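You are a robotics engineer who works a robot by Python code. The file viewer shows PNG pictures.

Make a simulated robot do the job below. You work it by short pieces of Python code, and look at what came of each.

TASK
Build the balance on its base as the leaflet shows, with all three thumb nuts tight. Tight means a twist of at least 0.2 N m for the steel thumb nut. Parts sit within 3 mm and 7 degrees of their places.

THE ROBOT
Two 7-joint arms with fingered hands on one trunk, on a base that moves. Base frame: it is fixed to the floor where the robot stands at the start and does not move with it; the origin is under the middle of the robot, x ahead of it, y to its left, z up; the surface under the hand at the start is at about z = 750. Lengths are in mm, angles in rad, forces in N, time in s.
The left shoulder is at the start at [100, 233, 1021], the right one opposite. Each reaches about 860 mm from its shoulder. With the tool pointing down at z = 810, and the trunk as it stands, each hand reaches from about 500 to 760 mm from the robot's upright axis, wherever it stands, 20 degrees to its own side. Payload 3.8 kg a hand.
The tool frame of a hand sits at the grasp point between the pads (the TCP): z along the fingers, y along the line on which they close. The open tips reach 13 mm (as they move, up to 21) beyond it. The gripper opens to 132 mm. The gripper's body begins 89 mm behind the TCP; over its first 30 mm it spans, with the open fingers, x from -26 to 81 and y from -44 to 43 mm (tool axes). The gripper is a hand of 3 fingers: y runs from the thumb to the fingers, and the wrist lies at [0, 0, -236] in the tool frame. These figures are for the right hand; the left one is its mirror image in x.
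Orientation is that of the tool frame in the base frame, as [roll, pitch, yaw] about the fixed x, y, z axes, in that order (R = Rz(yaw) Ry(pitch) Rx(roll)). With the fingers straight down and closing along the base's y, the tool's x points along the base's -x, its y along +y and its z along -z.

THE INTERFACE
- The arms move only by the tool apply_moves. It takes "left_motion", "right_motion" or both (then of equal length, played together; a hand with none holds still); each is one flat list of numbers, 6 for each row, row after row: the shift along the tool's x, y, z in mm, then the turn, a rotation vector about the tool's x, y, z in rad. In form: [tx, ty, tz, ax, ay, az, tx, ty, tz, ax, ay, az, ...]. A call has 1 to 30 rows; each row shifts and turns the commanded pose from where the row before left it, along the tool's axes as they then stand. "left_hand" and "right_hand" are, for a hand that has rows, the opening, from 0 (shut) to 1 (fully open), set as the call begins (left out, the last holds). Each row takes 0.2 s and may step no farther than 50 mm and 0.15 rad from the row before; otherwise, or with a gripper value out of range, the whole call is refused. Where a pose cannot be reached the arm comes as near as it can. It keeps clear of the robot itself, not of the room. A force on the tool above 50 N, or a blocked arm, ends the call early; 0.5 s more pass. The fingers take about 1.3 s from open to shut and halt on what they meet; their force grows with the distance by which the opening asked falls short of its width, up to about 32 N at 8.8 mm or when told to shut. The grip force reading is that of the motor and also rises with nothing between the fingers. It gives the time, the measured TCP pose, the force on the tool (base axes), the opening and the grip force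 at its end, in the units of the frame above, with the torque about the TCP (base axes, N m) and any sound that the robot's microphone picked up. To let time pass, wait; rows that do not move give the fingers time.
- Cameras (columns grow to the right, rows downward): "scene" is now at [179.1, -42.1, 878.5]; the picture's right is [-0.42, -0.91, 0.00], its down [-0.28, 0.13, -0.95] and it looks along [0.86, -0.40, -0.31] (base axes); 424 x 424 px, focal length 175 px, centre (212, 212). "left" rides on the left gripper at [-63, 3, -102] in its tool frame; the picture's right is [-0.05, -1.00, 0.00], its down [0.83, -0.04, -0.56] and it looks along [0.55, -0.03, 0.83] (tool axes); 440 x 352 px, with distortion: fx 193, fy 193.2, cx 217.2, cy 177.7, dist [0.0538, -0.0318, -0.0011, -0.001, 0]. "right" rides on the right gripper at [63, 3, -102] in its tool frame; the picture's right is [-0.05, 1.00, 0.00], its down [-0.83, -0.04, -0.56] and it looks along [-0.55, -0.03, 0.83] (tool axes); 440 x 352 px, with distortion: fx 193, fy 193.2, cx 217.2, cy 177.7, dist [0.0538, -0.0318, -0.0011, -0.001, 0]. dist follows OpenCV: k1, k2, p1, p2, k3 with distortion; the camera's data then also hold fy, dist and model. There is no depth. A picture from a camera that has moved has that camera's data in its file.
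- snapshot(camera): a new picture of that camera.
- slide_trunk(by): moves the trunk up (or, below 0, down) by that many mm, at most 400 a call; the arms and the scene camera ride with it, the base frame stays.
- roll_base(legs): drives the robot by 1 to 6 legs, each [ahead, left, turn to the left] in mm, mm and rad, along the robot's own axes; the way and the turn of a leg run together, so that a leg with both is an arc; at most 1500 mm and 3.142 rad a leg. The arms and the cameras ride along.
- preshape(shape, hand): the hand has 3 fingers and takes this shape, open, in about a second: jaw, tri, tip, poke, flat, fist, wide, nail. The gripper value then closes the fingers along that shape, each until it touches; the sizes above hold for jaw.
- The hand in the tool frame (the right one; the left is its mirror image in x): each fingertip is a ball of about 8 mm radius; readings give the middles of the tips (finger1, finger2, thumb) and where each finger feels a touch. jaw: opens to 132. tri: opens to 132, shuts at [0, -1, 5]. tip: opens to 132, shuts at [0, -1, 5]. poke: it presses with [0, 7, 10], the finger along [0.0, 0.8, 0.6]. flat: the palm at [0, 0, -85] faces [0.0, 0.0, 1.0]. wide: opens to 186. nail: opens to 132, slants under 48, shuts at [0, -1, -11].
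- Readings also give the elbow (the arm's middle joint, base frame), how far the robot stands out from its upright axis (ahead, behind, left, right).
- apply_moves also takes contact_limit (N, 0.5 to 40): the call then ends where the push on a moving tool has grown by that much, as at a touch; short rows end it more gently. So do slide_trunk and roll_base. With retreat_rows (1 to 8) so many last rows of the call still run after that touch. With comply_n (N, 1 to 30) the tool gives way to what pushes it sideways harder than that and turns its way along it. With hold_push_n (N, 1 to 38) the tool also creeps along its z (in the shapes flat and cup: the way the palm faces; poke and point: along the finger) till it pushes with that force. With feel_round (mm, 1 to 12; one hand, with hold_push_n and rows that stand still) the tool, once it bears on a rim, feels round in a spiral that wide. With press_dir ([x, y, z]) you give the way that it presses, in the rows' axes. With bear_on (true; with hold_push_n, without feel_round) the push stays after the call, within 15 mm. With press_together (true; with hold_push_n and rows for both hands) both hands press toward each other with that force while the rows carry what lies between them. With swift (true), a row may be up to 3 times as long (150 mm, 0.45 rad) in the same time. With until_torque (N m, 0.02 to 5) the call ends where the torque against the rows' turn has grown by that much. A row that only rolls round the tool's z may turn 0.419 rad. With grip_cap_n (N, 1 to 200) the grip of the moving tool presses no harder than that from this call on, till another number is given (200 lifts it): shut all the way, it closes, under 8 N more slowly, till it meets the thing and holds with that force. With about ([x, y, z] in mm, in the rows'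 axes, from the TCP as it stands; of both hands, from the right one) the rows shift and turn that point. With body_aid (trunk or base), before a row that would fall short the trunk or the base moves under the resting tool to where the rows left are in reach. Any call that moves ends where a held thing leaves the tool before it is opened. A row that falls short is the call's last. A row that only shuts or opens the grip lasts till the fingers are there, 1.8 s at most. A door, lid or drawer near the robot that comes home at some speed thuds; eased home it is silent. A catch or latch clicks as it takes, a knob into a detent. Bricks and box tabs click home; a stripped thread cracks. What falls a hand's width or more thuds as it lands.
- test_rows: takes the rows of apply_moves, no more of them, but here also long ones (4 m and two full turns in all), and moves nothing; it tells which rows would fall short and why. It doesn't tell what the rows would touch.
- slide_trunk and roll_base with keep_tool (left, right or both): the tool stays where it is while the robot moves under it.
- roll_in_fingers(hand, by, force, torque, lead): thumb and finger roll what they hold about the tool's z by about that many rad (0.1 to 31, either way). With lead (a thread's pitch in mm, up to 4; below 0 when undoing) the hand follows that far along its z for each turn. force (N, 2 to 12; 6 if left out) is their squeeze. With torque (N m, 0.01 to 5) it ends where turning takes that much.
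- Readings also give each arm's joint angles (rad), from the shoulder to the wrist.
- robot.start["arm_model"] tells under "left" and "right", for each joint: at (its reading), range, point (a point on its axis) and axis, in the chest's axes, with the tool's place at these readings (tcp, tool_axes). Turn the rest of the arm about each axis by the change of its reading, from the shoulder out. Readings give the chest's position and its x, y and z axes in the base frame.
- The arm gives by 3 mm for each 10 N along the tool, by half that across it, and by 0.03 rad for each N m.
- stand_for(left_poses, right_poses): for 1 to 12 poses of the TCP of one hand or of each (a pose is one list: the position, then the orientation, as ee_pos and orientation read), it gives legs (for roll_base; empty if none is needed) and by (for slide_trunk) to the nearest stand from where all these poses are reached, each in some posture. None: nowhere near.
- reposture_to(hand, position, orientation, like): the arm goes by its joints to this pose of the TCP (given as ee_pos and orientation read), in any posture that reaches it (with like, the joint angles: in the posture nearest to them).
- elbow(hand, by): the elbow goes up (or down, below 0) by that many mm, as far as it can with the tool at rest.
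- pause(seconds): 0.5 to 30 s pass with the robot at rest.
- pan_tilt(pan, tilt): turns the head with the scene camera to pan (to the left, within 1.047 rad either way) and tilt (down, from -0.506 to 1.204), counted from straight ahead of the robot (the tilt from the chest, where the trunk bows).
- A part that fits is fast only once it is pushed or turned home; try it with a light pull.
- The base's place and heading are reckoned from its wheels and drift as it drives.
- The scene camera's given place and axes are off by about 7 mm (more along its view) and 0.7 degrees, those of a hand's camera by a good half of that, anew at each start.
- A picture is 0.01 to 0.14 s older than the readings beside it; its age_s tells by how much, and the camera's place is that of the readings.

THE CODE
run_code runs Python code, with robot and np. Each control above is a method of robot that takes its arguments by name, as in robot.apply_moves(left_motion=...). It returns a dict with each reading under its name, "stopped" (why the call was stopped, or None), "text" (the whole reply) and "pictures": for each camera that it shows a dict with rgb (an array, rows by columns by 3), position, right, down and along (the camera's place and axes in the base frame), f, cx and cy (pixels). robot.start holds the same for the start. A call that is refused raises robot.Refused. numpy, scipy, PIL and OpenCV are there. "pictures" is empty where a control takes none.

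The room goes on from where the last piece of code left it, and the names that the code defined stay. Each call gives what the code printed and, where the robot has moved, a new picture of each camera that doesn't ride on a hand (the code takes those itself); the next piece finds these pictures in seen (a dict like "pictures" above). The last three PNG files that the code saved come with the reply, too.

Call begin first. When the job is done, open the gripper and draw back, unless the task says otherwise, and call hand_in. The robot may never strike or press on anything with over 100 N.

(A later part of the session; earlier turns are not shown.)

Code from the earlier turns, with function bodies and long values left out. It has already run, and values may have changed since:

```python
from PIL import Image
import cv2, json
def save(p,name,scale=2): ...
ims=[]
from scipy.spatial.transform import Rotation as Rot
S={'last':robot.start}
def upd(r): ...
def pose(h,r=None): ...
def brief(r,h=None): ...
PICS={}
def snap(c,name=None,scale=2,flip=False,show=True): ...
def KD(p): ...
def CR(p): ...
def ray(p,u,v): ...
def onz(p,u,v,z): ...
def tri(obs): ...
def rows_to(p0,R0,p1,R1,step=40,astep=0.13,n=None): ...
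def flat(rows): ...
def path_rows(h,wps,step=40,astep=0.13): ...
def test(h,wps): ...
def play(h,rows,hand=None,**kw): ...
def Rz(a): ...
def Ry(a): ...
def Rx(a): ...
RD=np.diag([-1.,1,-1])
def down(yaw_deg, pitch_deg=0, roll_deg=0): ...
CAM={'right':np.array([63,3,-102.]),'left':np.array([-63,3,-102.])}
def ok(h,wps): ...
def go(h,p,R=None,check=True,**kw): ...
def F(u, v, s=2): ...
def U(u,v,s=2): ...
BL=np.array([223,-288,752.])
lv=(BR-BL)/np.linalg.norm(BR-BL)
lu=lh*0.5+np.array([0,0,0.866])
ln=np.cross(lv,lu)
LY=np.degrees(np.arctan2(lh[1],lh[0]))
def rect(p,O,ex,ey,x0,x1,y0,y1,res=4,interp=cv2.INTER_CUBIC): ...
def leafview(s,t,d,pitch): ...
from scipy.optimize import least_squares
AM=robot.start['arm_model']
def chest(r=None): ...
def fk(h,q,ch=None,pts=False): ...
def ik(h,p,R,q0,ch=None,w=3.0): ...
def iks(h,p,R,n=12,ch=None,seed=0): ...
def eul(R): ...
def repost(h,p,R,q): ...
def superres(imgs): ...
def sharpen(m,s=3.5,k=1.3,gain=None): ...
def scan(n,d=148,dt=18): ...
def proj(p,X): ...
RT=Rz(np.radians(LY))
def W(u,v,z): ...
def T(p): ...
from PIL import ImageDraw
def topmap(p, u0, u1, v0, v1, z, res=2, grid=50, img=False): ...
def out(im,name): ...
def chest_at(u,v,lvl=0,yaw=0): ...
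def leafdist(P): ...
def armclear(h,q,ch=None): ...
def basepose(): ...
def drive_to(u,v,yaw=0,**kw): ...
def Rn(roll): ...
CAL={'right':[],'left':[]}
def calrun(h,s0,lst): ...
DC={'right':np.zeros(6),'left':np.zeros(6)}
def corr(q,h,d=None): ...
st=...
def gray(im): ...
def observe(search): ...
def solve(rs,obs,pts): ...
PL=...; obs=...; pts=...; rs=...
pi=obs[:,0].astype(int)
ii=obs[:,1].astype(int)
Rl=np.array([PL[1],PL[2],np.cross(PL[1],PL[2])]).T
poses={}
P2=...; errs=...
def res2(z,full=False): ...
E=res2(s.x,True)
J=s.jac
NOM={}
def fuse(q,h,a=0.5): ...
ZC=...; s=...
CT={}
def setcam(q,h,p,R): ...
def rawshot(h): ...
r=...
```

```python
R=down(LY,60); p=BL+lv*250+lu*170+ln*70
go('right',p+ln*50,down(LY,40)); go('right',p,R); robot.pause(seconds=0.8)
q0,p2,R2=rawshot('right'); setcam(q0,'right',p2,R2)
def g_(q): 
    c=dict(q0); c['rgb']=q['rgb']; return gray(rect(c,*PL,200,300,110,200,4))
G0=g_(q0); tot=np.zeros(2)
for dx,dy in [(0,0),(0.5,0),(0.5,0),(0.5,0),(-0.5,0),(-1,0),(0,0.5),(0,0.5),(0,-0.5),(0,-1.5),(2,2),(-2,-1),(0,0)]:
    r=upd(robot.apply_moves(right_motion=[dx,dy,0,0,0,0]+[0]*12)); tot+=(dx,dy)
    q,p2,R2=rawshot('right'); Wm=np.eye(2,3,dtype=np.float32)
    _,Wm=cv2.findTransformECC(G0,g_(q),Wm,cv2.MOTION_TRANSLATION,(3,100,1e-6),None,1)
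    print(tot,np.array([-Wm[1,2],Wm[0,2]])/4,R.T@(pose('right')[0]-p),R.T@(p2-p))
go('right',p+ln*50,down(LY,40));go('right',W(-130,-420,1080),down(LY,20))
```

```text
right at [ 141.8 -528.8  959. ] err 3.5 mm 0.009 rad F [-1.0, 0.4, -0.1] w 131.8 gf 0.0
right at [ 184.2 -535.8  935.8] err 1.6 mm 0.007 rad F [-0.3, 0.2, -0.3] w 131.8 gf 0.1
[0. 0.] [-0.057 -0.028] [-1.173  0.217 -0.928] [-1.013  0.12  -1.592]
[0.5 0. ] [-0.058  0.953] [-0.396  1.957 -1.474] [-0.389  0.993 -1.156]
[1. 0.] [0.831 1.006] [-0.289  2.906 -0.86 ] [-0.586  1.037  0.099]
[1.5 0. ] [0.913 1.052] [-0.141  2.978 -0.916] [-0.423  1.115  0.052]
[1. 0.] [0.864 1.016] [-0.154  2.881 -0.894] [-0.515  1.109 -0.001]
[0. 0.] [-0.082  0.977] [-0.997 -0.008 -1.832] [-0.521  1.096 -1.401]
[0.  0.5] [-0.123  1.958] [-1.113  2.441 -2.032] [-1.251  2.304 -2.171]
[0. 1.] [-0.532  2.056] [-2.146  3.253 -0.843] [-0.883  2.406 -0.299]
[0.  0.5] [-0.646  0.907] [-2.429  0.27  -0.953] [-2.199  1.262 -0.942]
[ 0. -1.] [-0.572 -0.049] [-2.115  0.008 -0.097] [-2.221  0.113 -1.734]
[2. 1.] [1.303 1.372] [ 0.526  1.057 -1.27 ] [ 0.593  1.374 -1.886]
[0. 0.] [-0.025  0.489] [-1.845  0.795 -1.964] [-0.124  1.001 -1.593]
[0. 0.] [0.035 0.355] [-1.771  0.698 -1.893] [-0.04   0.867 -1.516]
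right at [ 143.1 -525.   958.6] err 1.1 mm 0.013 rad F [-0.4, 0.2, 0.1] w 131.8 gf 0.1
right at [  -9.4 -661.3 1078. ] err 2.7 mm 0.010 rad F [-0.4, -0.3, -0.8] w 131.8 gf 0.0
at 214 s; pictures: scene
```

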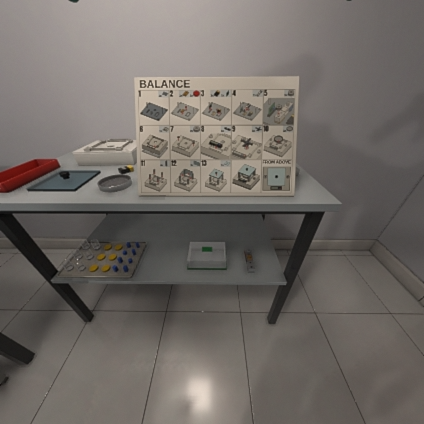

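```python
def shot(h,name=None,show=False,scale=2,settle=True):
    if settle: upd(robot.pause(seconds=0.5))
    q,p2,R2=rawshot(h); p,R=pose(h)
    p=(p+p2)/2; R=Rot.from_rotvec(Rot.from_matrix(R2@R.T).as_rotvec()*0.5).as_matrix()@R
    setcam(q,h,p,R); q['hand']=h; q['tips']=np.array(S['last'][h+'_fingertips'])
    if name:
        PICS[name]=q
        if show:
            im=Image.fromarray(q['rgb']).resize((440*scale,352*scale),Image.BICUBIC)
            if h=='right': im=im.rotate(180)
            im.save(name+'.png')
    return q
def overlay(q,pts,scale=2,col=(255,0,255),lines=None,flip=None,im=None):
    if im is None: im=Image.fromarray(q['rgb']).resize((q['rgb'].shape[1]*scale,q['rgb'].shape[0]*scale),Image.BICUBIC)
    d=ImageDraw.Draw(im)
    if pts is not None:
        for u,v in (proj(q,pts)+0.5)*scale: d.ellipse([u-1.5,v-1.5,u+1.5,v+1.5],fill=col)
    for L in lines or []:
        d.line([tuple(x) for x in (proj(q,L)+0.5)*scale],fill=col,width=1)
    if flip or (flip is None and q.get('hand')=='right'): im=im.rotate(180)
    return im
go('left',W(-330,170,900),down(LY+70,-20))
q=shot('left','k1'); ub,vb,_=basepose()
ls=[np.array([W(ub+du,vb+100,z) for z in range(0,900,50)]) for du in (0,100,200)]
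overlay(q,np.vstack(ls),lines=ls).save('a.png')
go('left',W(-130,20,1080),down(LY,20))
ps=snap('scene','s3',show=False)
print('shelf',[T(onz(ps,212,285,z)) for z in (300,350,400)],'leg',T(onz(ps,273,322,0)),T(onz(ps,88,322,0)))
```

```text
left at [-53.7 -40.9 899.5] err 0.6 mm 0.005 rad F [0.6, 0.1, 0.5] w 131.9 gf 0.0
left at [ 101.2 -236.3 1080.4] err 1.0 mm 0.007 rad F [0.2, -0.2, 0.1] w 131.9 gf 0.0
shelf [array([  35.293, -203.746,  300.   ]), array([   2.892, -203.883,  350.   ]), array([ -29.509, -204.02 ,  400.   ])] leg [  21.186 -518.678    0.   ] [ 16.781 435.93    0.   ]
at 220 s; pictures: scene, a.png
```

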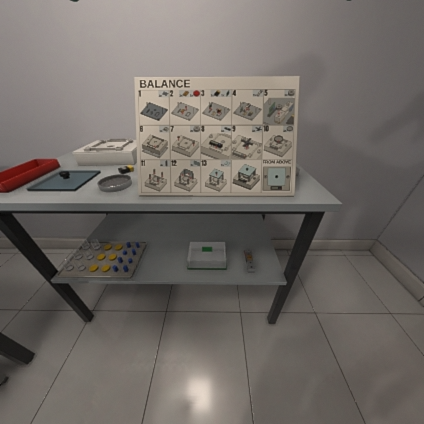

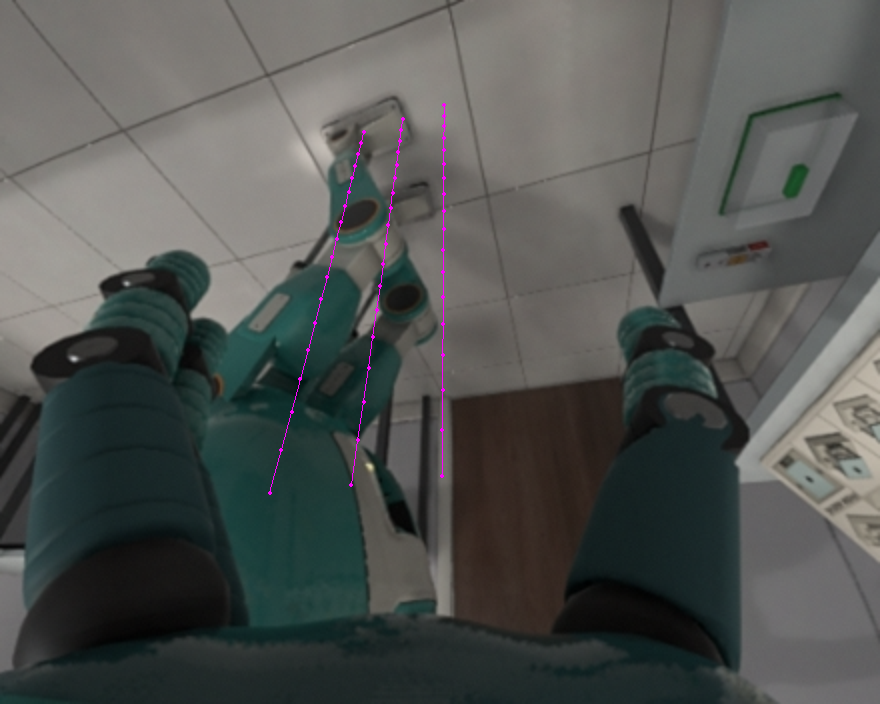

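```python
go('right',W(-60,-420,930),down(LY,0))
r=upd(robot.pan_tilt(pan=-0.6,tilt=-0.3)); r=upd(robot.pause(seconds=1)); ps=snap('scene','s3',show=False)
p,R,P=fk('right',r['right_joint angles'],pts=True); a=np.linspace(0,1,8)[:,None]
L=[P[3]+(P[5]-P[3])*a,P[1]+(P[3]-P[1])*a]; L=L+[l+np.array([0,0,-d]) for l in L for d in (40,60,80)]
overlay(ps,np.vstack(L),lines=L).save('a.png')
go('left',W(-60,-100,1000),down(LY+90,-60))
q=shot('left','k2'); p,R,P=fk('right',S['last']['right_joint angles'],pts=True)
L=[P[3]+(P[5]-P[3])*a,P[1]+(P[3]-P[1])*a]; L=L+[l+np.array([0,0,-d]) for l in L for d in (40,60,80)]
overlay(q,np.vstack(L),lines=L).save('b.png')
```

```text
right at [  58.6 -680.3  931.2] err 1.9 mm 0.002 rad F [0.2, 0.2, -0.4] w 131.8 gf 0.0
left at [ 140.  -372.  1001.1] err 2.4 mm 0.006 rad F [-0.5, 0.6, 0.5] w 131.9 gf 0.0
at 228 s; pictures: scene, a.png, b.png
```

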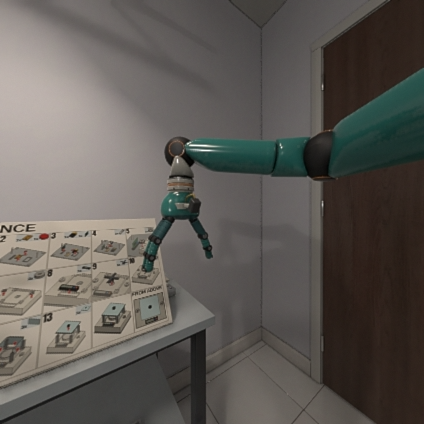

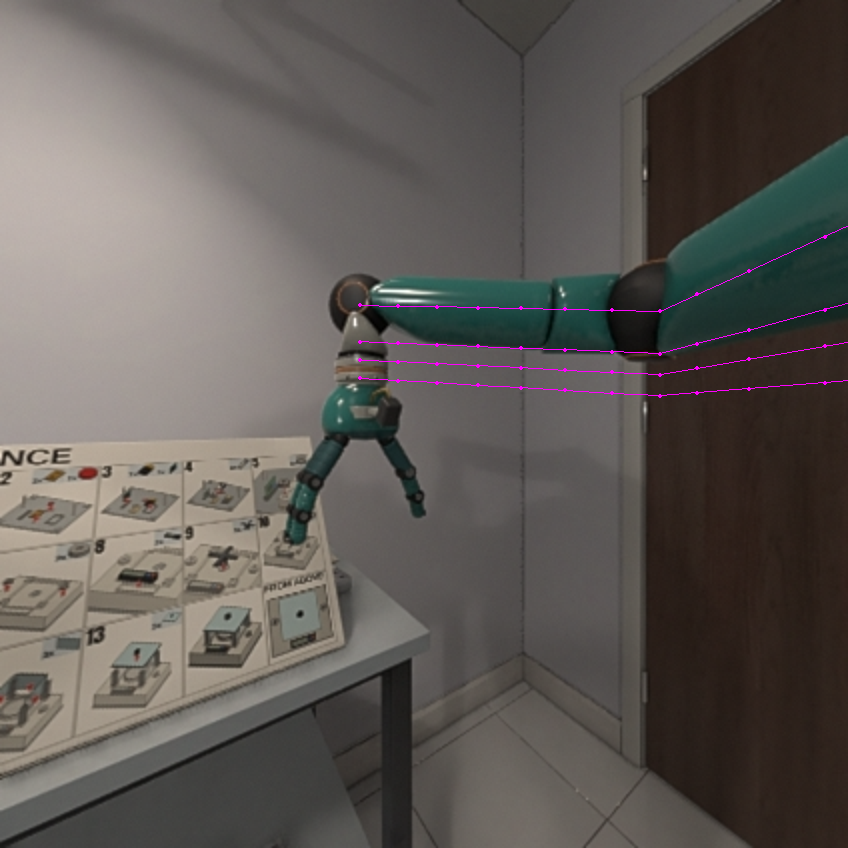

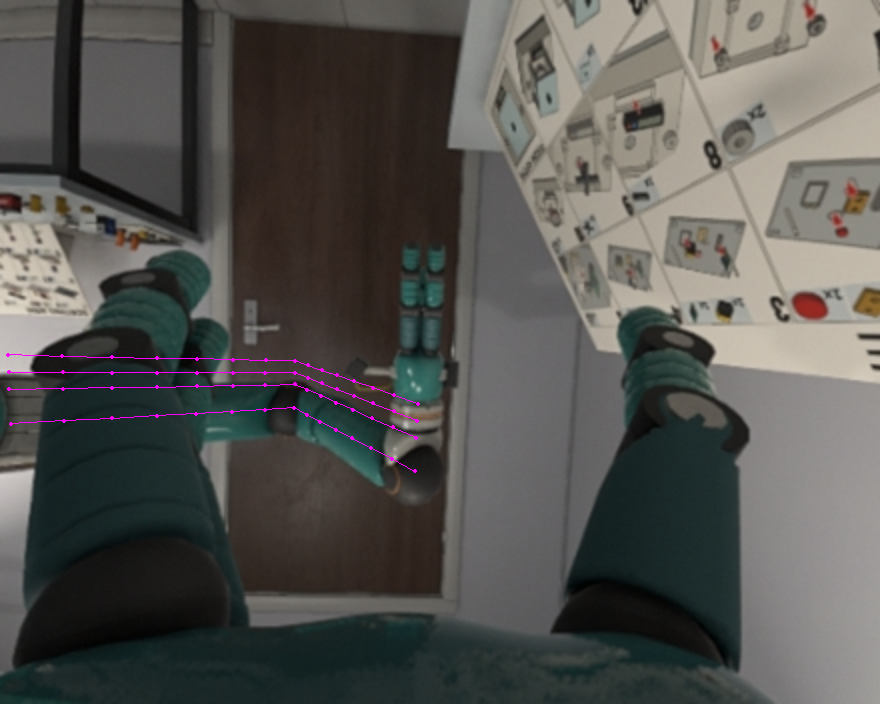

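```python
go('left',W(-150,20,1100),down(LY,0)); go('right',W(-150,-420,1100),down(LY,0))
upd(robot.pan_tilt(pan=0,tilt=0.6))
drive_to(-500,-40); drive_to(-260,-40)
q=shot('left','k1',show=True)
print('edge',T(onz(q,120,100,750)))
ps=snap('scene','s3')
for h in ('left','right'): print(T(pose(h)[0]),armclear(h,S['last'][h+'_joint angles']),T(S['last'][h+'_elbow']))
```

```text
left at [  82.8 -229.8 1100.4] err 1.4 mm 0.004 rad F [-0.4, 0.5, 0.1] w 131.9 gf 0.0
right at [ -24.7 -655.6 1101.6] err 3.4 mm 0.006 rad F [-0.2, 0.7, -0.3] w 131.8 gf 0.1
base [-503.5  -37.4   -0. ] None []
base [-261.   -40.8   -0.3] None []
edge [144.78 392.59 750.  ]
[ 194.013  183.896 1101.1  ] [410, 378, 261] [   8.273  410.274 1273.8  ]
[ 195.967 -254.412 1101.6  ] [264, 264, 187] [  38.486 -487.44  1242.6  ]
at 240 s; pictures: scene, k1.png, s3.png
```

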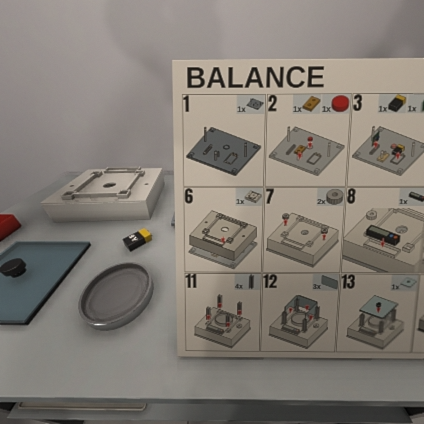

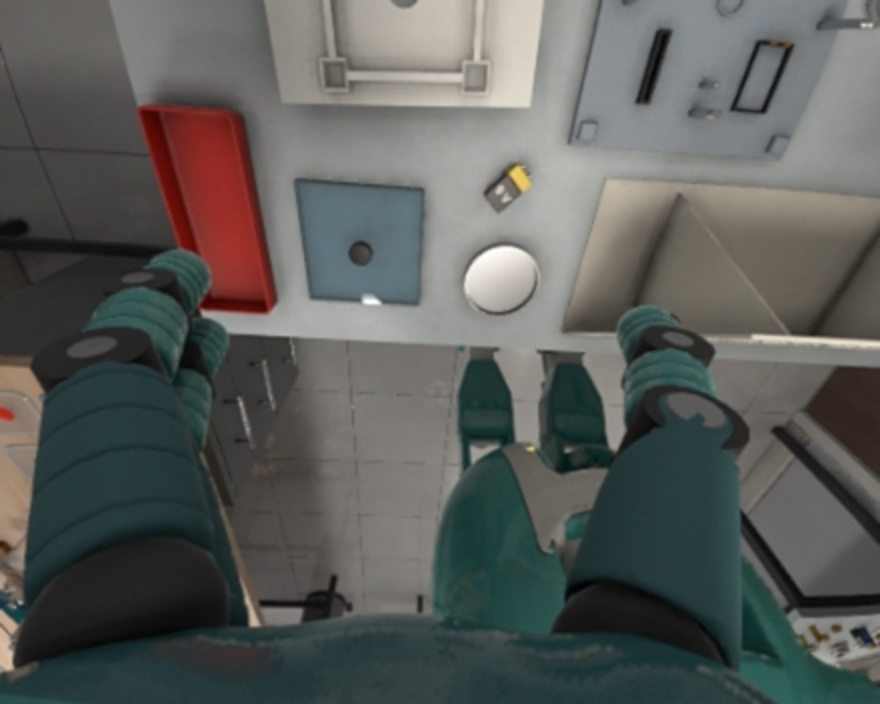

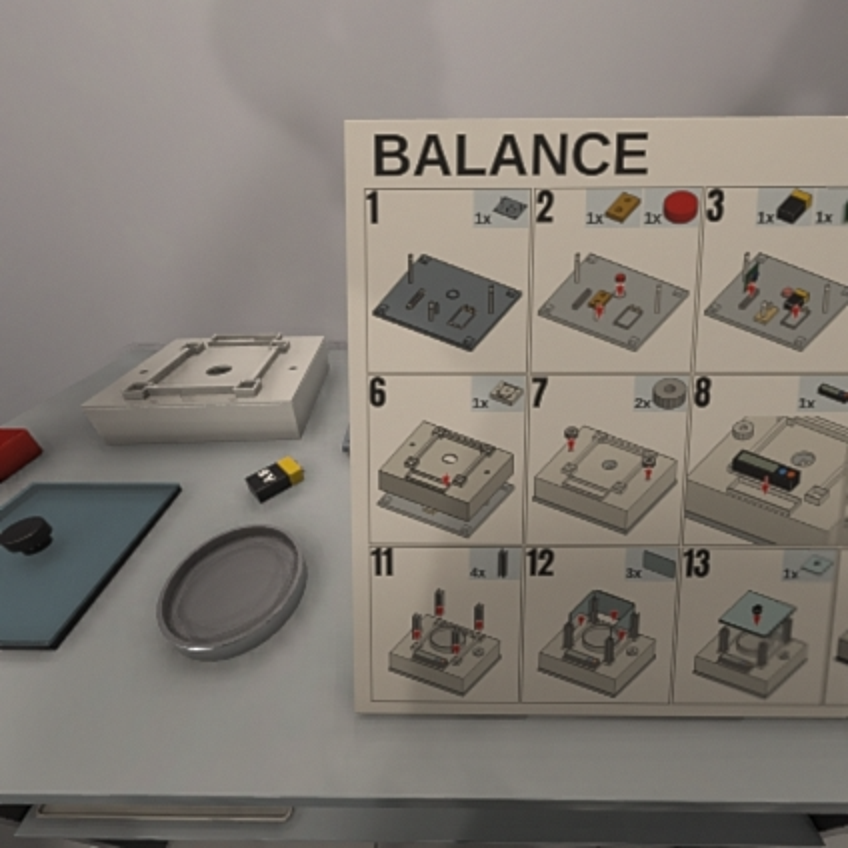

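```python
q=PICS['k1']; e=[T(onz(q,*U(*x),750)) for x in [(230,335),(440,344),(600,350)]]; print(e, T(onz(q,*U(563,331),752)))
ue=np.mean([x[0] for x in e])
drive_to(ue-150,-40)
r=S['last']; print(T(r['chest position']),r['trunk travel left (down, up)'])
q=shot('left','k1',show=True); q=shot('right','k2',show=True)
```

```text
[array([-31.308, 447.049, 750.   ]), array([-30.681, 159.983, 750.   ]), array([-29.404, -66.562, 750.   ])] [ -0.174  -6.514 752.   ]
base [-177.3  -45.1   -0.1] None []
[-155.799  -40.194 1132.9  ] [-428.0, 53.0]
at 242 s; pictures: scene, k1.png, k2.png
```

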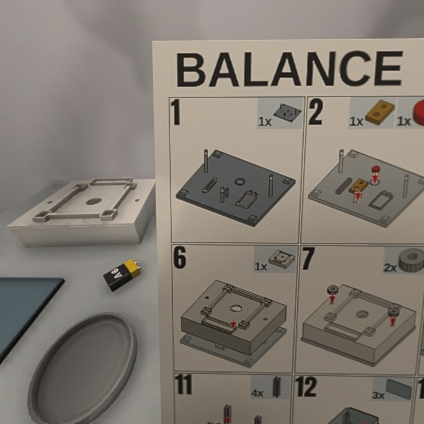

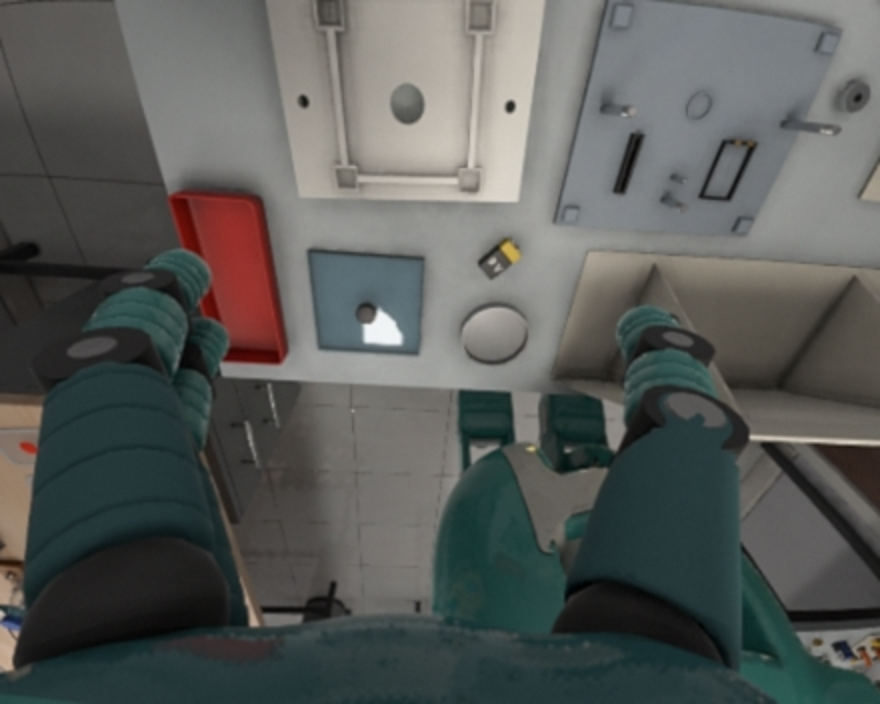

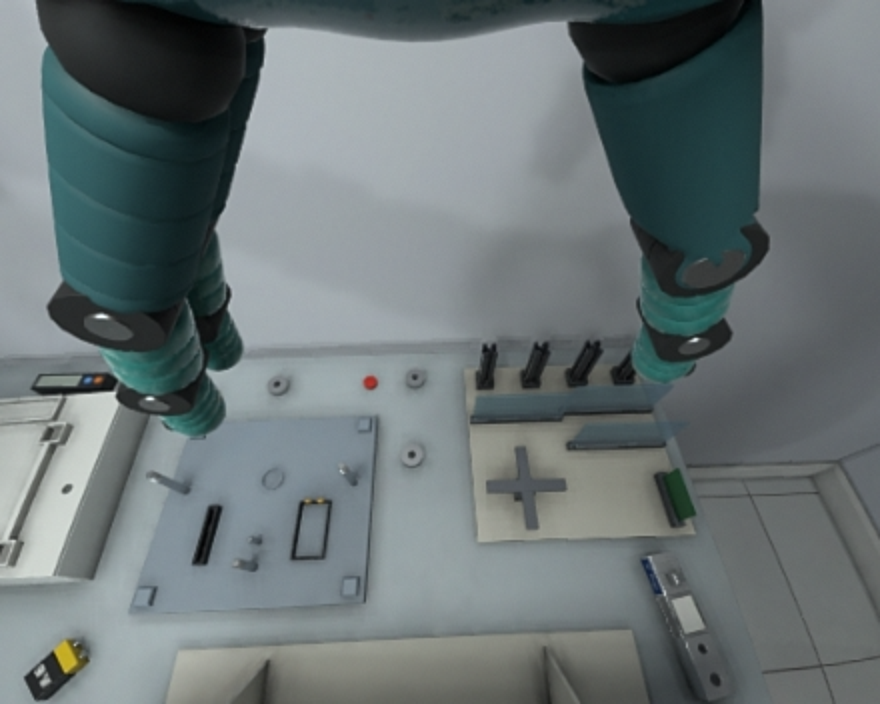

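```python
def ikmin(h,p,R,q0,ch=None):
    ch=ch or chest(); q=np.array(q0,float); rg=np.array(AM[h]['range'])
    for it in range(25):
        pp,RR=fk(h,q,ch); e=np.r_[p-pp,Rot.from_matrix(R@RR.T).as_rotvec()*300]
        if np.linalg.norm(e)<0.5: break
        J=np.zeros((6,7))
        for i in range(7):
            d=q.copy();d[i]+=1e-4; p2,R2=fk(h,d,ch); J[:,i]=np.r_[p2-pp,Rot.from_matrix(R2@RR.T).as_rotvec()*300]/1e-4
        dq=J.T@np.linalg.solve(J@J.T+100*np.eye(6),e); dq*=min(1,0.3/np.abs(dq).max())
        q=np.clip(q+dq,rg[:,0],rg[:,1])
    return q,np.linalg.norm(e)
def handclear(h,p,R):
    sx=1 if h=='right' else -1
    pts=np.array([[0,0,13],[0,84,5],[0,-84,5],[0,70,-50],[0,-70,-50],[0,44,-110],[0,-44,-110],[85*sx,0,-110],[-40*sx,0,-120]])@R.T+p
    return leafdist(pts).min(), max(T(x)[0] for x in pts)
def Q(h): return np.array(S['last'][h+'_joint angles'])
def DT(yaw=0,pitch=0,roll=0): return down(LY+yaw,pitch,roll)
def mvw(h,p,R=None,step=30,astep=0.12,quiet=False,minclear=68,**kw):
    p=np.array(p,float); p0,R0=pose(h); R=R0 if R is None else R
    if not ok(h,[(p,R)]): raise RuntimeError('not in reach')
    rv=Rot.from_matrix(R0.T@R).as_rotvec(); L=np.linalg.norm(p-p0)
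    n=max(1,int(np.ceil(max(L/step,np.linalg.norm(rv)/astep))))
    rows=rows_to(p0,R0,p,R,n=n); way=[(p0+(p-p0)*(i+1)/n,R0@Rot.from_rotvec(rv*(i+1)/n).as_matrix()) for i in range(n)]
    for pp,RR in way:
        c,um=handclear(h,pp,RR)
        if c<12: raise RuntimeError('hand near leaflet %.0f at %s'%(c,T(pp)))
    i=0; raised=0
    while i<n:
        q=Q(h); k=0; cl=[]
        for pp,RR in way[i:i+8]:
            q,e=ikmin(h,pp,RR,q); c=armclear(h,q); cl.append(min(c[0],c[1],c[2]+10))
            if cl[-1]<minclear+8*k: break
            k+=1
        if k==0:
            if raised>=3: raise RuntimeError('arm near leaflet %s'%cl)
            e0=S['last'][h+'_elbow'][2]; r=upd(robot.elbow(hand=h,by=60)); raised+=1; print(' elbow up %.0f'%(r[h+'_elbow'][2]-e0),cl); continue
        r=play(h,rows[i:i+k],**kw); i+=k; raised=0
        if r['stopped']: break
    if not quiet: st(h)
    return r
def ang(h,R=None):
    R=pose(h)[1] if R is None else R
    return np.degrees(Rot.from_matrix(RT.T@R@RD.T).as_euler('xyz'))[::-1]*np.array([1,-1,1])
def st(h):
    r=S['last']; print(h,T(pose(h)[0]).round(1),'ypr',ang(h).round(1),'F',(RT.T@np.array(r.get(h+'_mean force',r[h+'_force']))).round(1),'w',r[h+'_grip_width'],'gf',r[h+'_grip_force'],'clr',armclear(h,Q(h)))
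    for l in r['text'].split('\n'):
        if any(w in l for w in ('sound','touch','short','stop','reach','slip','heard','felt')): print('   |',l)
def mv(h,t,yaw=None,pitch=0,roll=0,**kw): return mvw(h,W(*t),None if yaw is None else DT(yaw,pitch,roll),**kw)
mv('right',(330,-150,1060),0); mv('right',(330,-60,900),0)
shot('right','b1',show=True)
```

```text
right [ 331.  -153.7 1060.1] ypr [ 0.1 -0.  -0.3] F [-0.5  0.2  1.3] w 131.8 gf 0.0 clr [210, 228, 227]
right [329.7 -54.4 901.2] ypr [ 0.2 -0.   0.1] F [-0.2  0.  -0.7] w 131.8 gf 0.0 clr [143, 158, 182]
at 246 s; pictures: scene, b1.png
```

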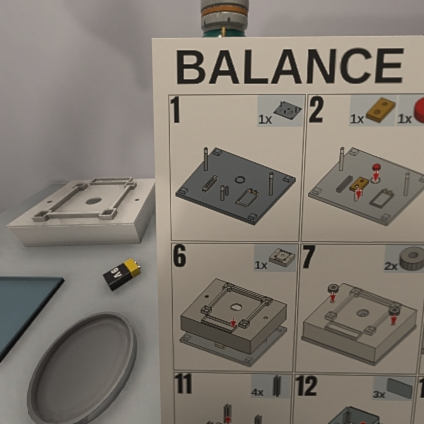

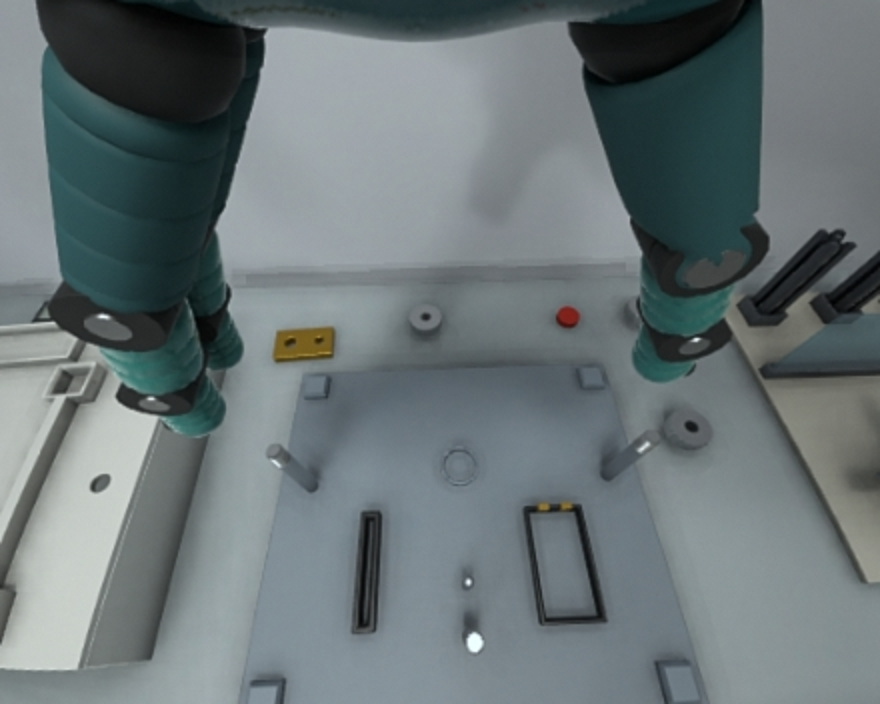

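```python
for nm,t,yaw in [('b2',(290,-60,850),0),('b3',(300,-100,850),60),('b4',(300,-30,850),-50),('b5',(420,-150,850),0),('b6',(420,-10,850),0)]:
    mv('right',t,yaw); shot('right',nm)
def tile(ims,n):
    h=max(i.shape[0] for i in ims); w=max(i.shape[1] for i in ims)
    ims=[np.pad(i,((0,h-i.shape[0]),(0,w-i.shape[1]),(0,0))) for i in ims]
    while len(ims)%n: ims.append(np.zeros_like(ims[0]))
    return np.vstack([np.hstack(ims[i:i+n]) for i in range(0,len(ims),n)])
def big(q,s=2):
    im=cv2.resize(q['rgb'],None,fx=s,fy=s,interpolation=cv2.INTER_CUBIC)
    return im[::-1,::-1].copy() if q.get('hand')=='right' else im
out(tile([big(PICS[n]) for n in ('b2','b3','b4','b6')],2),'a')
```

```text
right [288.2 -62.1 849.7] ypr [-0.3 -0.   0.1] F [-0.5  0.2 -0.5] w 131.8 gf 0.1 clr [125, 136, 141]
right [301.7 -99.9 849.1] ypr [60.2 -0.1 -0.1] F [ 0.2  0.1 -0.1] w 131.8 gf 0.0 clr [126, 133, 153]
right [299.1 -29.2 849.7] ypr [-50.1  -0.3   0.1] F [-0.5  0.4 -0.2] w 131.8 gf 0.1 clr [120, 132, 152]
right [ 421.5 -151.8  850.4] ypr [-0.2  0.2 -0.1] F [-0.2 -0.8  0. ] w 131.8 gf 0.0 clr [119, 128, 272]
right [418.1 -11.1 849.1] ypr [ 0.3 -0.2 -0.1] F [ 0.2 -0.6  0.1] w 131.8 gf 0.0 clr [111, 122, 270]
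at 261 s; pictures: scene, a.png
```

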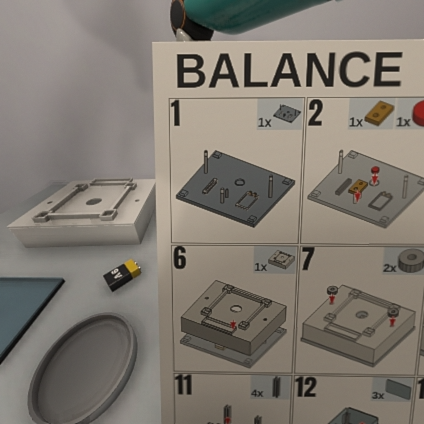

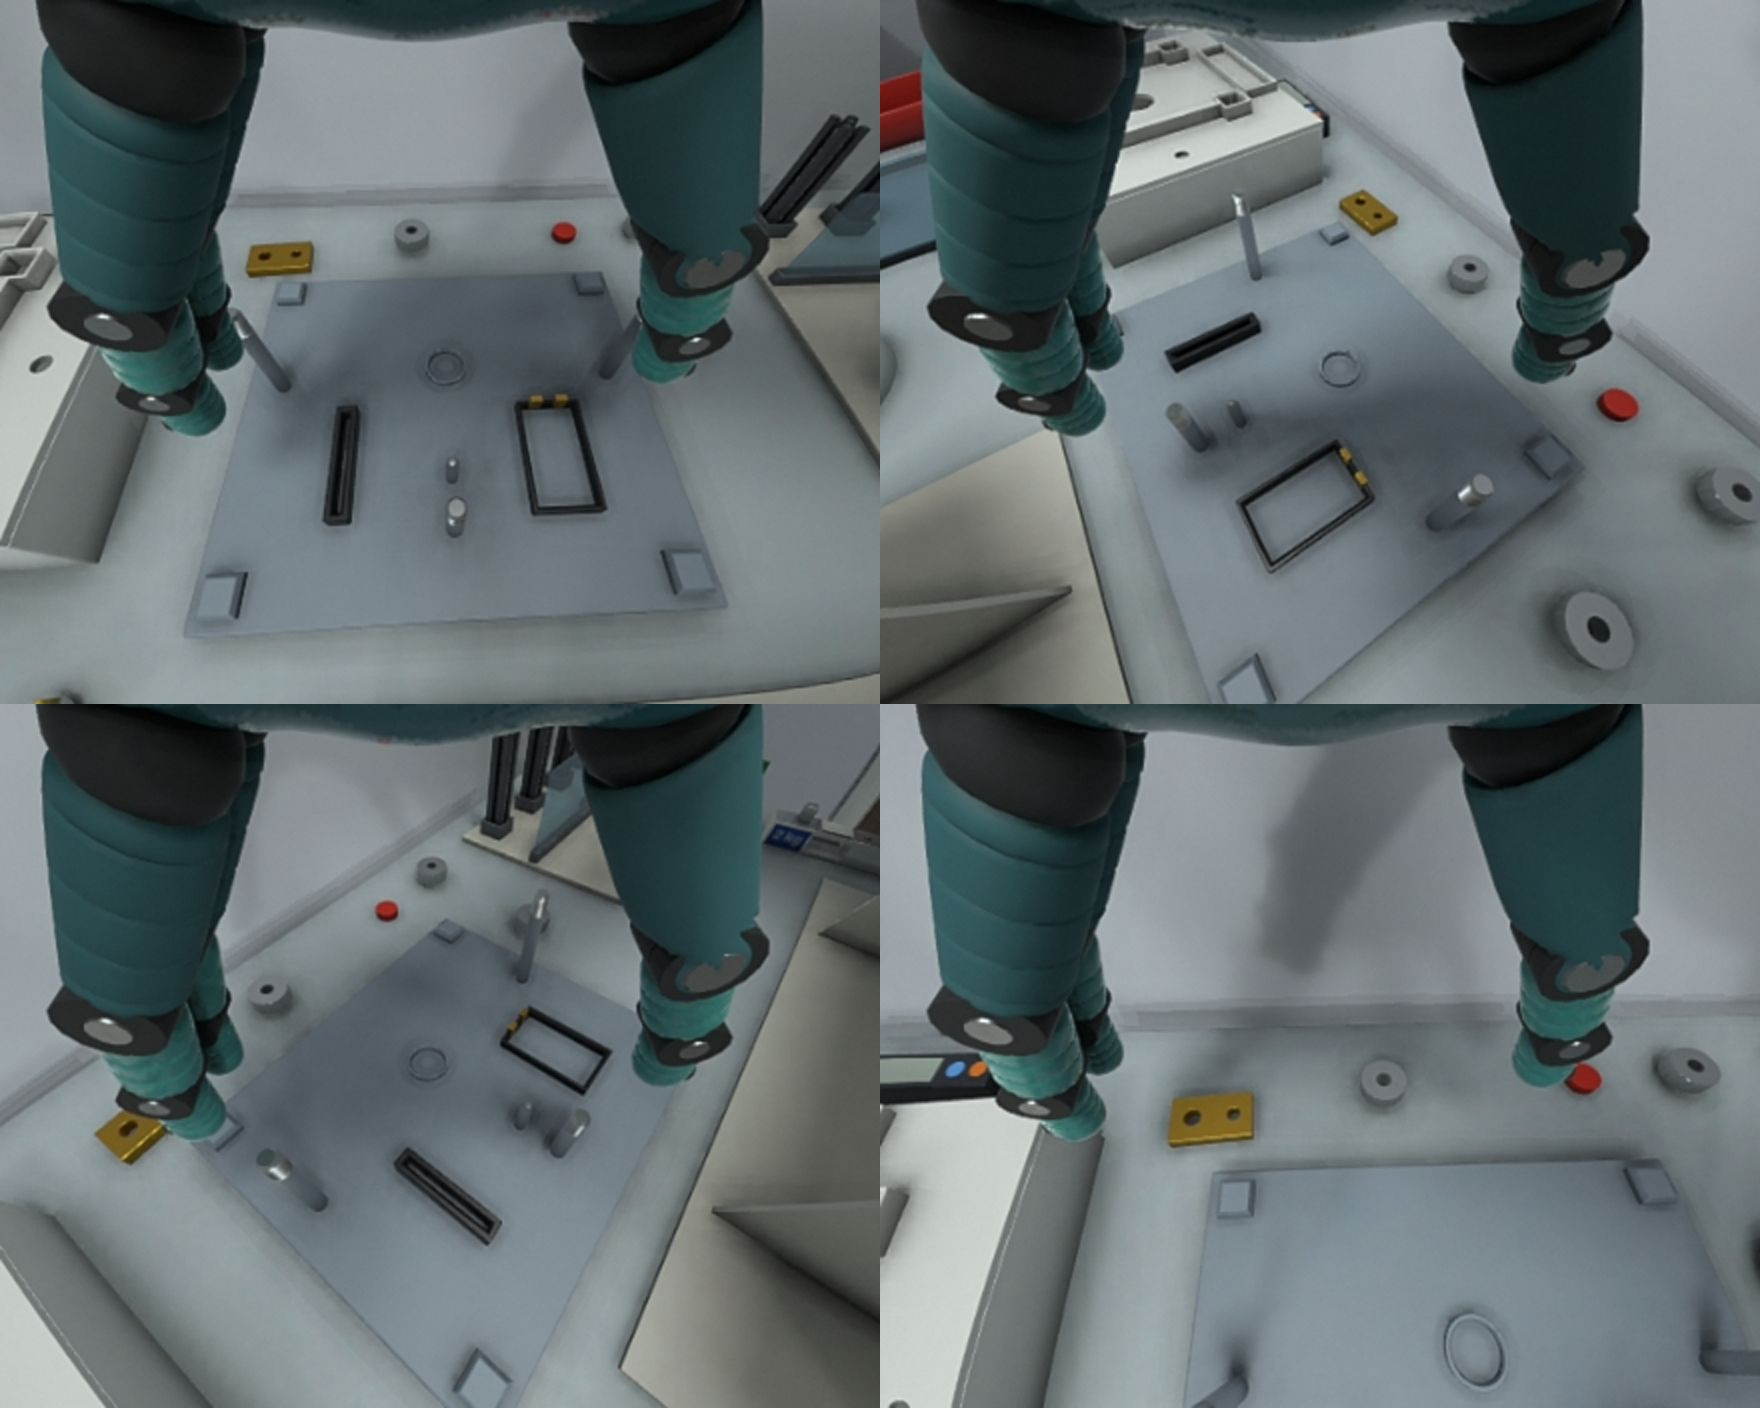

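```python
def PX(n,u,v,s=2):
    q=PICS[n]; return (q,*(F(u,v,s) if q.get('hand')=='right' else U(u,v,s)))
def triT(lst,s=2):
    X,e=tri([PX(n,u,v,s) for n,u,v in lst]); return T(X).round(1),e
for nm,l in dict(ring=[('b2',446,367),('b3',458,368),('b4',427,359),('b6',594,646)],stud=[('b2',456,508),('b3',297,412),('b4',579,414)],dowel=[('b2',452,463),('b3',353,406),('b4',524,404)],
  rstud=[('b3',602,485),('b4',541,191),('b1',652,437)],lstud=[('b2',237,316),('b3',359,198),('b4',267,453),('b1',274,451)],stop=[('b2',564,231),('b3',738,403),('b4',386,206),('b1',568,315)],
  nutA=[('b2',411,230),('b3',589,268),('b4',267,289),('b6',503,375)],nutB=[('b3',718,629),('b1',691,427)],nutC=[('b3',862,492),('b4',431,161),('b6',816,362)],
  big=[('b2',264,256),('b3',480,201),('b6',312,413)],small=[('b2',296,254),('b3',497,215),('b6',353,409)],BR=[('b6',776,456),('b3',706,466),('b4',448,215),('b2',601,272)],
  batFL=[('b2',532,516),('b3',357,502),('b4',586,389)],slotFL=[('b2',323,524),('b3',285,354),('b4',488,540)]).items():
    print(nm,*triT(l))
out(topmap(PICS['b2'],215,425,-185,65,756,5,grid=20),'a')
out(topmap(PICS['b6'],415,495,-70,90,756,8,grid=10),'b')
```

```text
ring [337.1 -67.  765.1] [0.9, 1.1, 0.3, 0.8]
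stud [253.1 -66.1 804.8] [0.5, 0.2, 0.4]
dowel [275.3 -66.2 785.5] [0.8, 0.7, 0.5]
rstud [ 328.  -157.   828.3] [0.2, 0.3, 0.1]
lstud [330.6  22.7 826.5] [1.6, 1.5, 0.8, 1.1]
stop [ 458.9 -165.8  756. ] [0.6, 0.5, 0.8, 0.7]
nutA [458.5 -48.1 762.6] [1.1, 0.8, 1.9, 1.1]
nutB [ 356.4 -221.1  764.1] [0.0, 0.0]
nutC [ 458.3 -225.   765.3] [0.1, 0.4, 0.4]
big [442.4  57.8 758.8] [0.5, 0.6, 0.7]
small [443.2  35.6 759.1] [0.9, 0.9, 0.8]
BR [ 406.9 -177.7  763.8] [1.0, 1.0, 1.8, 0.1]
batFL [ 255.7 -101.7  768.7] [0.2, 0.7, 0.5]
slotFL [257.1  -8.8 771.6] [0.4, 0.2, 0.3]
at 261 s; pictures: a.png, b.png
```

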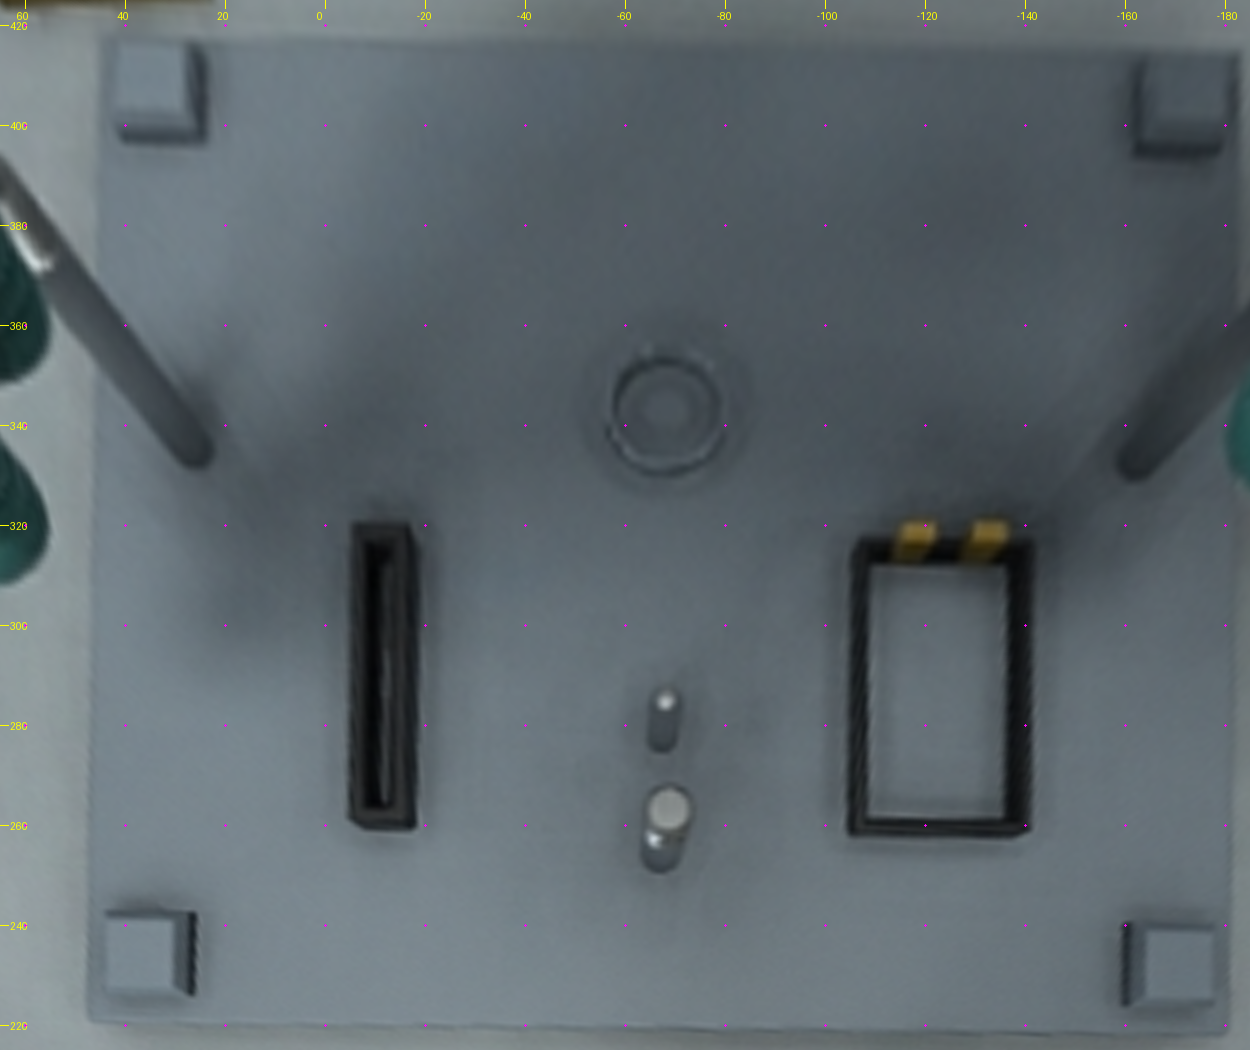

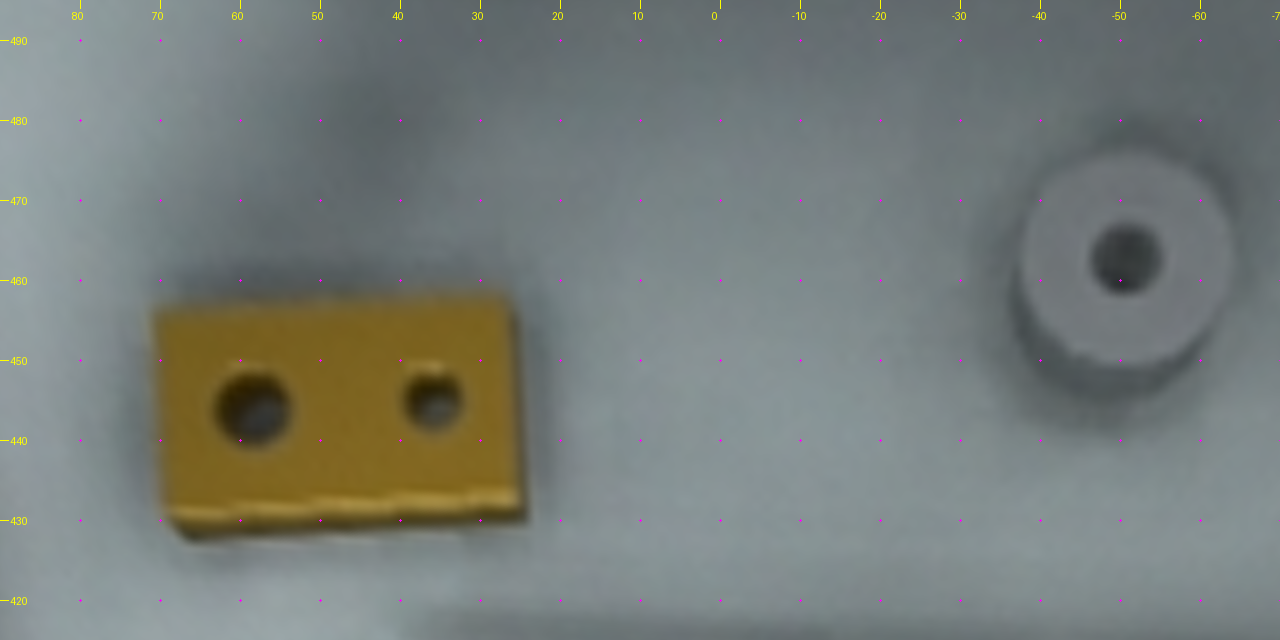

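```python
mv('right',(330,-100,900),0)
mv('left',(300,120,1000),0); mv('left',(330,90,910),-70,-45)
def grip(h,val,rows=1,**kw):
    r=upd(robot.apply_moves(**{h+'_motion':[0.]*6*rows,h+'_hand':float(val)},**kw)); return r
def shape(h,s): return upd(robot.preshape(shape=s,hand=h))
ims=[]
for s_ in ['jaw','tri','tip','nail']:
    shape('right',s_)
    for v in [0.5,0.35,0.2,0.1,0]:
        r=grip('right',v); print(s_,v,r['right_grip_width'],r['right_grip_force'],r['right_fingertips'])
        if v==0.2: ims.append(big(shot('right'),1)); ims.append(big(shot('left'),1))
out(cv2.resize(tile(ims[0::2]+ims[1::2],4),None,fx=1,fy=1),'a')
```

```text
right [326.2 -97.4 900.5] ypr [0.2 0.3 0. ] F [ 0.9 -0.5  0.6] w 131.8 gf 0.0 clr [148, 159, 179]
left [299.1 120.1 999.6] ypr [-0.2 -0.2  0.1] F [ 0.5 -0.1  1. ] w 131.9 gf 0.0 clr [350, 298, 209]
TEST: left hand would fall short: row 1 (row 1: the arm would meet the other arm; short by 8.0 mm and 0.105 rad; the last pose is in reach with the trunk moved by -100.0 mm; with body_aid the robot looks for a place from which the rows are in reach)
Traceback (most recent call last):
  File "code39", line 3, in <module>
    mv('left',(300,120,1000),0); mv('left',(330,90,910),-70,-45)
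                                 ~~^^^^^^^^^^^^^^^^^^^^^^^^^^^^^
  File "code36", line 49, in mv
    def mv(h,t,yaw=None,pitch=0,roll=0,**kw): return mvw(h,W(*t),None if yaw is None else DT(yaw,pitch,roll),**kw)
                                                     ~~~^^^^^^^^^^^^^^^^^^^^^^^^^^^^^^^^^^^^^^^^^^^^^^^^^^^^^^^^^^
  File "code36", line 21, in mvw
    if not ok(h,[(p,R)]): raise RuntimeError('not in reach')
                          ^^^^^^^^^^^^^^^^^^^^^^^^^^^^^^^^^^
RuntimeError: not in reach
at 264 s; pictures: scene
```

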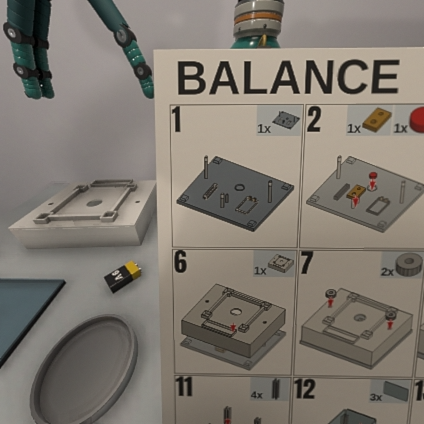

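```python
mv('left',(330,90,900),70,-35)
def grip(h,val,rows=1,**kw):
    r=upd(robot.apply_moves(**{h+'_motion':[0.]*6*rows,h+'_hand':float(val)},**kw)); return r
def shape(h,s): return upd(robot.preshape(shape=s,hand=h))
ims=[]
for s_ in ['jaw','tri','tip','nail']:
    shape('right',s_)
    for v in [0.5,0.35,0.2,0.1,0]:
        r=grip('right',v); print(s_,v,r['right_grip_width'],r['right_grip_force'],r['right_fingertips'])
        if v==0.2: ims.append(big(shot('right'),1)); ims.append(big(shot('left'),1)[::-1,::-1])
out(tile(ims[0::2]+ims[1::2],4),'a')
```

```text
left [328.9  89.1 900.1] ypr [ 70.  -35.   -0.5] F [-0.3 -0.6  0.5] w 131.9 gf 0.1 clr [341, 324, 244]
jaw 0.5 65.4 0.1 [[11.9, 40.3, 4.5], [-12.3, 40.6, 5.0], [0.5, -41.5, 3.8]]
jaw 0.35 45.1 0.1 [[12.0, 31.1, 4.1], [-12.3, 30.9, 4.7], [0.1, -31.7, 3.5]]
jaw 0.2 23.9 0.1 [[11.9, 19.7, 5.2], [-11.3, 19.4, 4.6], [0.1, -20.2, 4.2]]
jaw 0.1 14.4 0.0 [[12.2, 15.3, 4.5], [-12.1, 15.8, 4.8], [-0.2, -15.8, 4.0]]
jaw 0 0.0 31.6 [[12.4, 3.2, 3.0], [-12.0, 2.8, 3.3], [-0.2, -1.1, 0.9]]
tri 0.5 62.9 0.1 [[12.1, 39.3, 4.9], [-12.2, 39.2, 4.6], [-0.6, -40.5, 3.9]]
tri 0.35 46.4 0.1 [[12.4, 30.3, 5.4], [-11.9, 30.9, 5.0], [0.5, -31.7, 4.8]]
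tri 0.2 27.0 0.1 [[12.1, 20.8, 4.7], [-11.7, 20.7, 5.0], [-0.4, -21.9, 4.5]]
tri 0.1 14.4 0.1 [[12.1, 14.0, 4.7], [-12.7, 14.2, 4.9], [-0.2, -12.8, 2.3]]
tri 0 0.0 31.9 [[12.1, 2.2, 3.0], [-11.7, 1.6, 2.9], [-0.4, -0.6, 1.0]]
tip 0.5 65.5 0.1 [[11.4, 41.3, 4.5], [-12.7, 41.1, 5.1], [-0.3, -41.9, 3.6]]
tip 0.35 46.4 0.0 [[11.7, 31.3, 5.1], [-12.0, 31.2, 5.1], [-0.8, -31.8, 3.8]]
tip 0.2 26.0 0.0 [[12.2, 21.3, 5.2], [-11.7, 20.2, 5.6], [0.1, -22.5, 3.9]]
tip 0.1 13.0 0.2 [[11.9, 13.4, 5.6], [-12.7, 13.4, 4.7], [0.0, -12.7, 3.1]]
tip 0 0.2 31.9 [[11.4, 2.0, 2.6], [-11.7, 1.8, 3.8], [0.0, -1.0, 0.5]]
nail 0.5 66.0 0.1 [[12.2, 39.8, 1.2], [-12.0, 40.2, 0.8], [-0.4, -40.8, 0.5]]
nail 0.35 46.9 0.1 [[11.8, 29.6, -11.0], [-11.8, 30.0, -11.7], [0.8, -31.2, -11.6]]
nail 0.2 26.4 0.2 [[11.4, 20.3, -10.4], [-11.5, 21.8, -10.7], [0.2, -22.0, -12.0]]
nail 0.1 13.5 0.0 [[12.4, 14.2, -10.9], [-11.5, 13.7, -11.0], [0.2, -16.6, -11.8]]
nail 0 0.2 32.0 [[11.5, 2.6, -13.3], [-12.8, 2.0, -13.0], [0.3, -4.2, -14.9]]
at 302 s; pictures: scene, a.png
```

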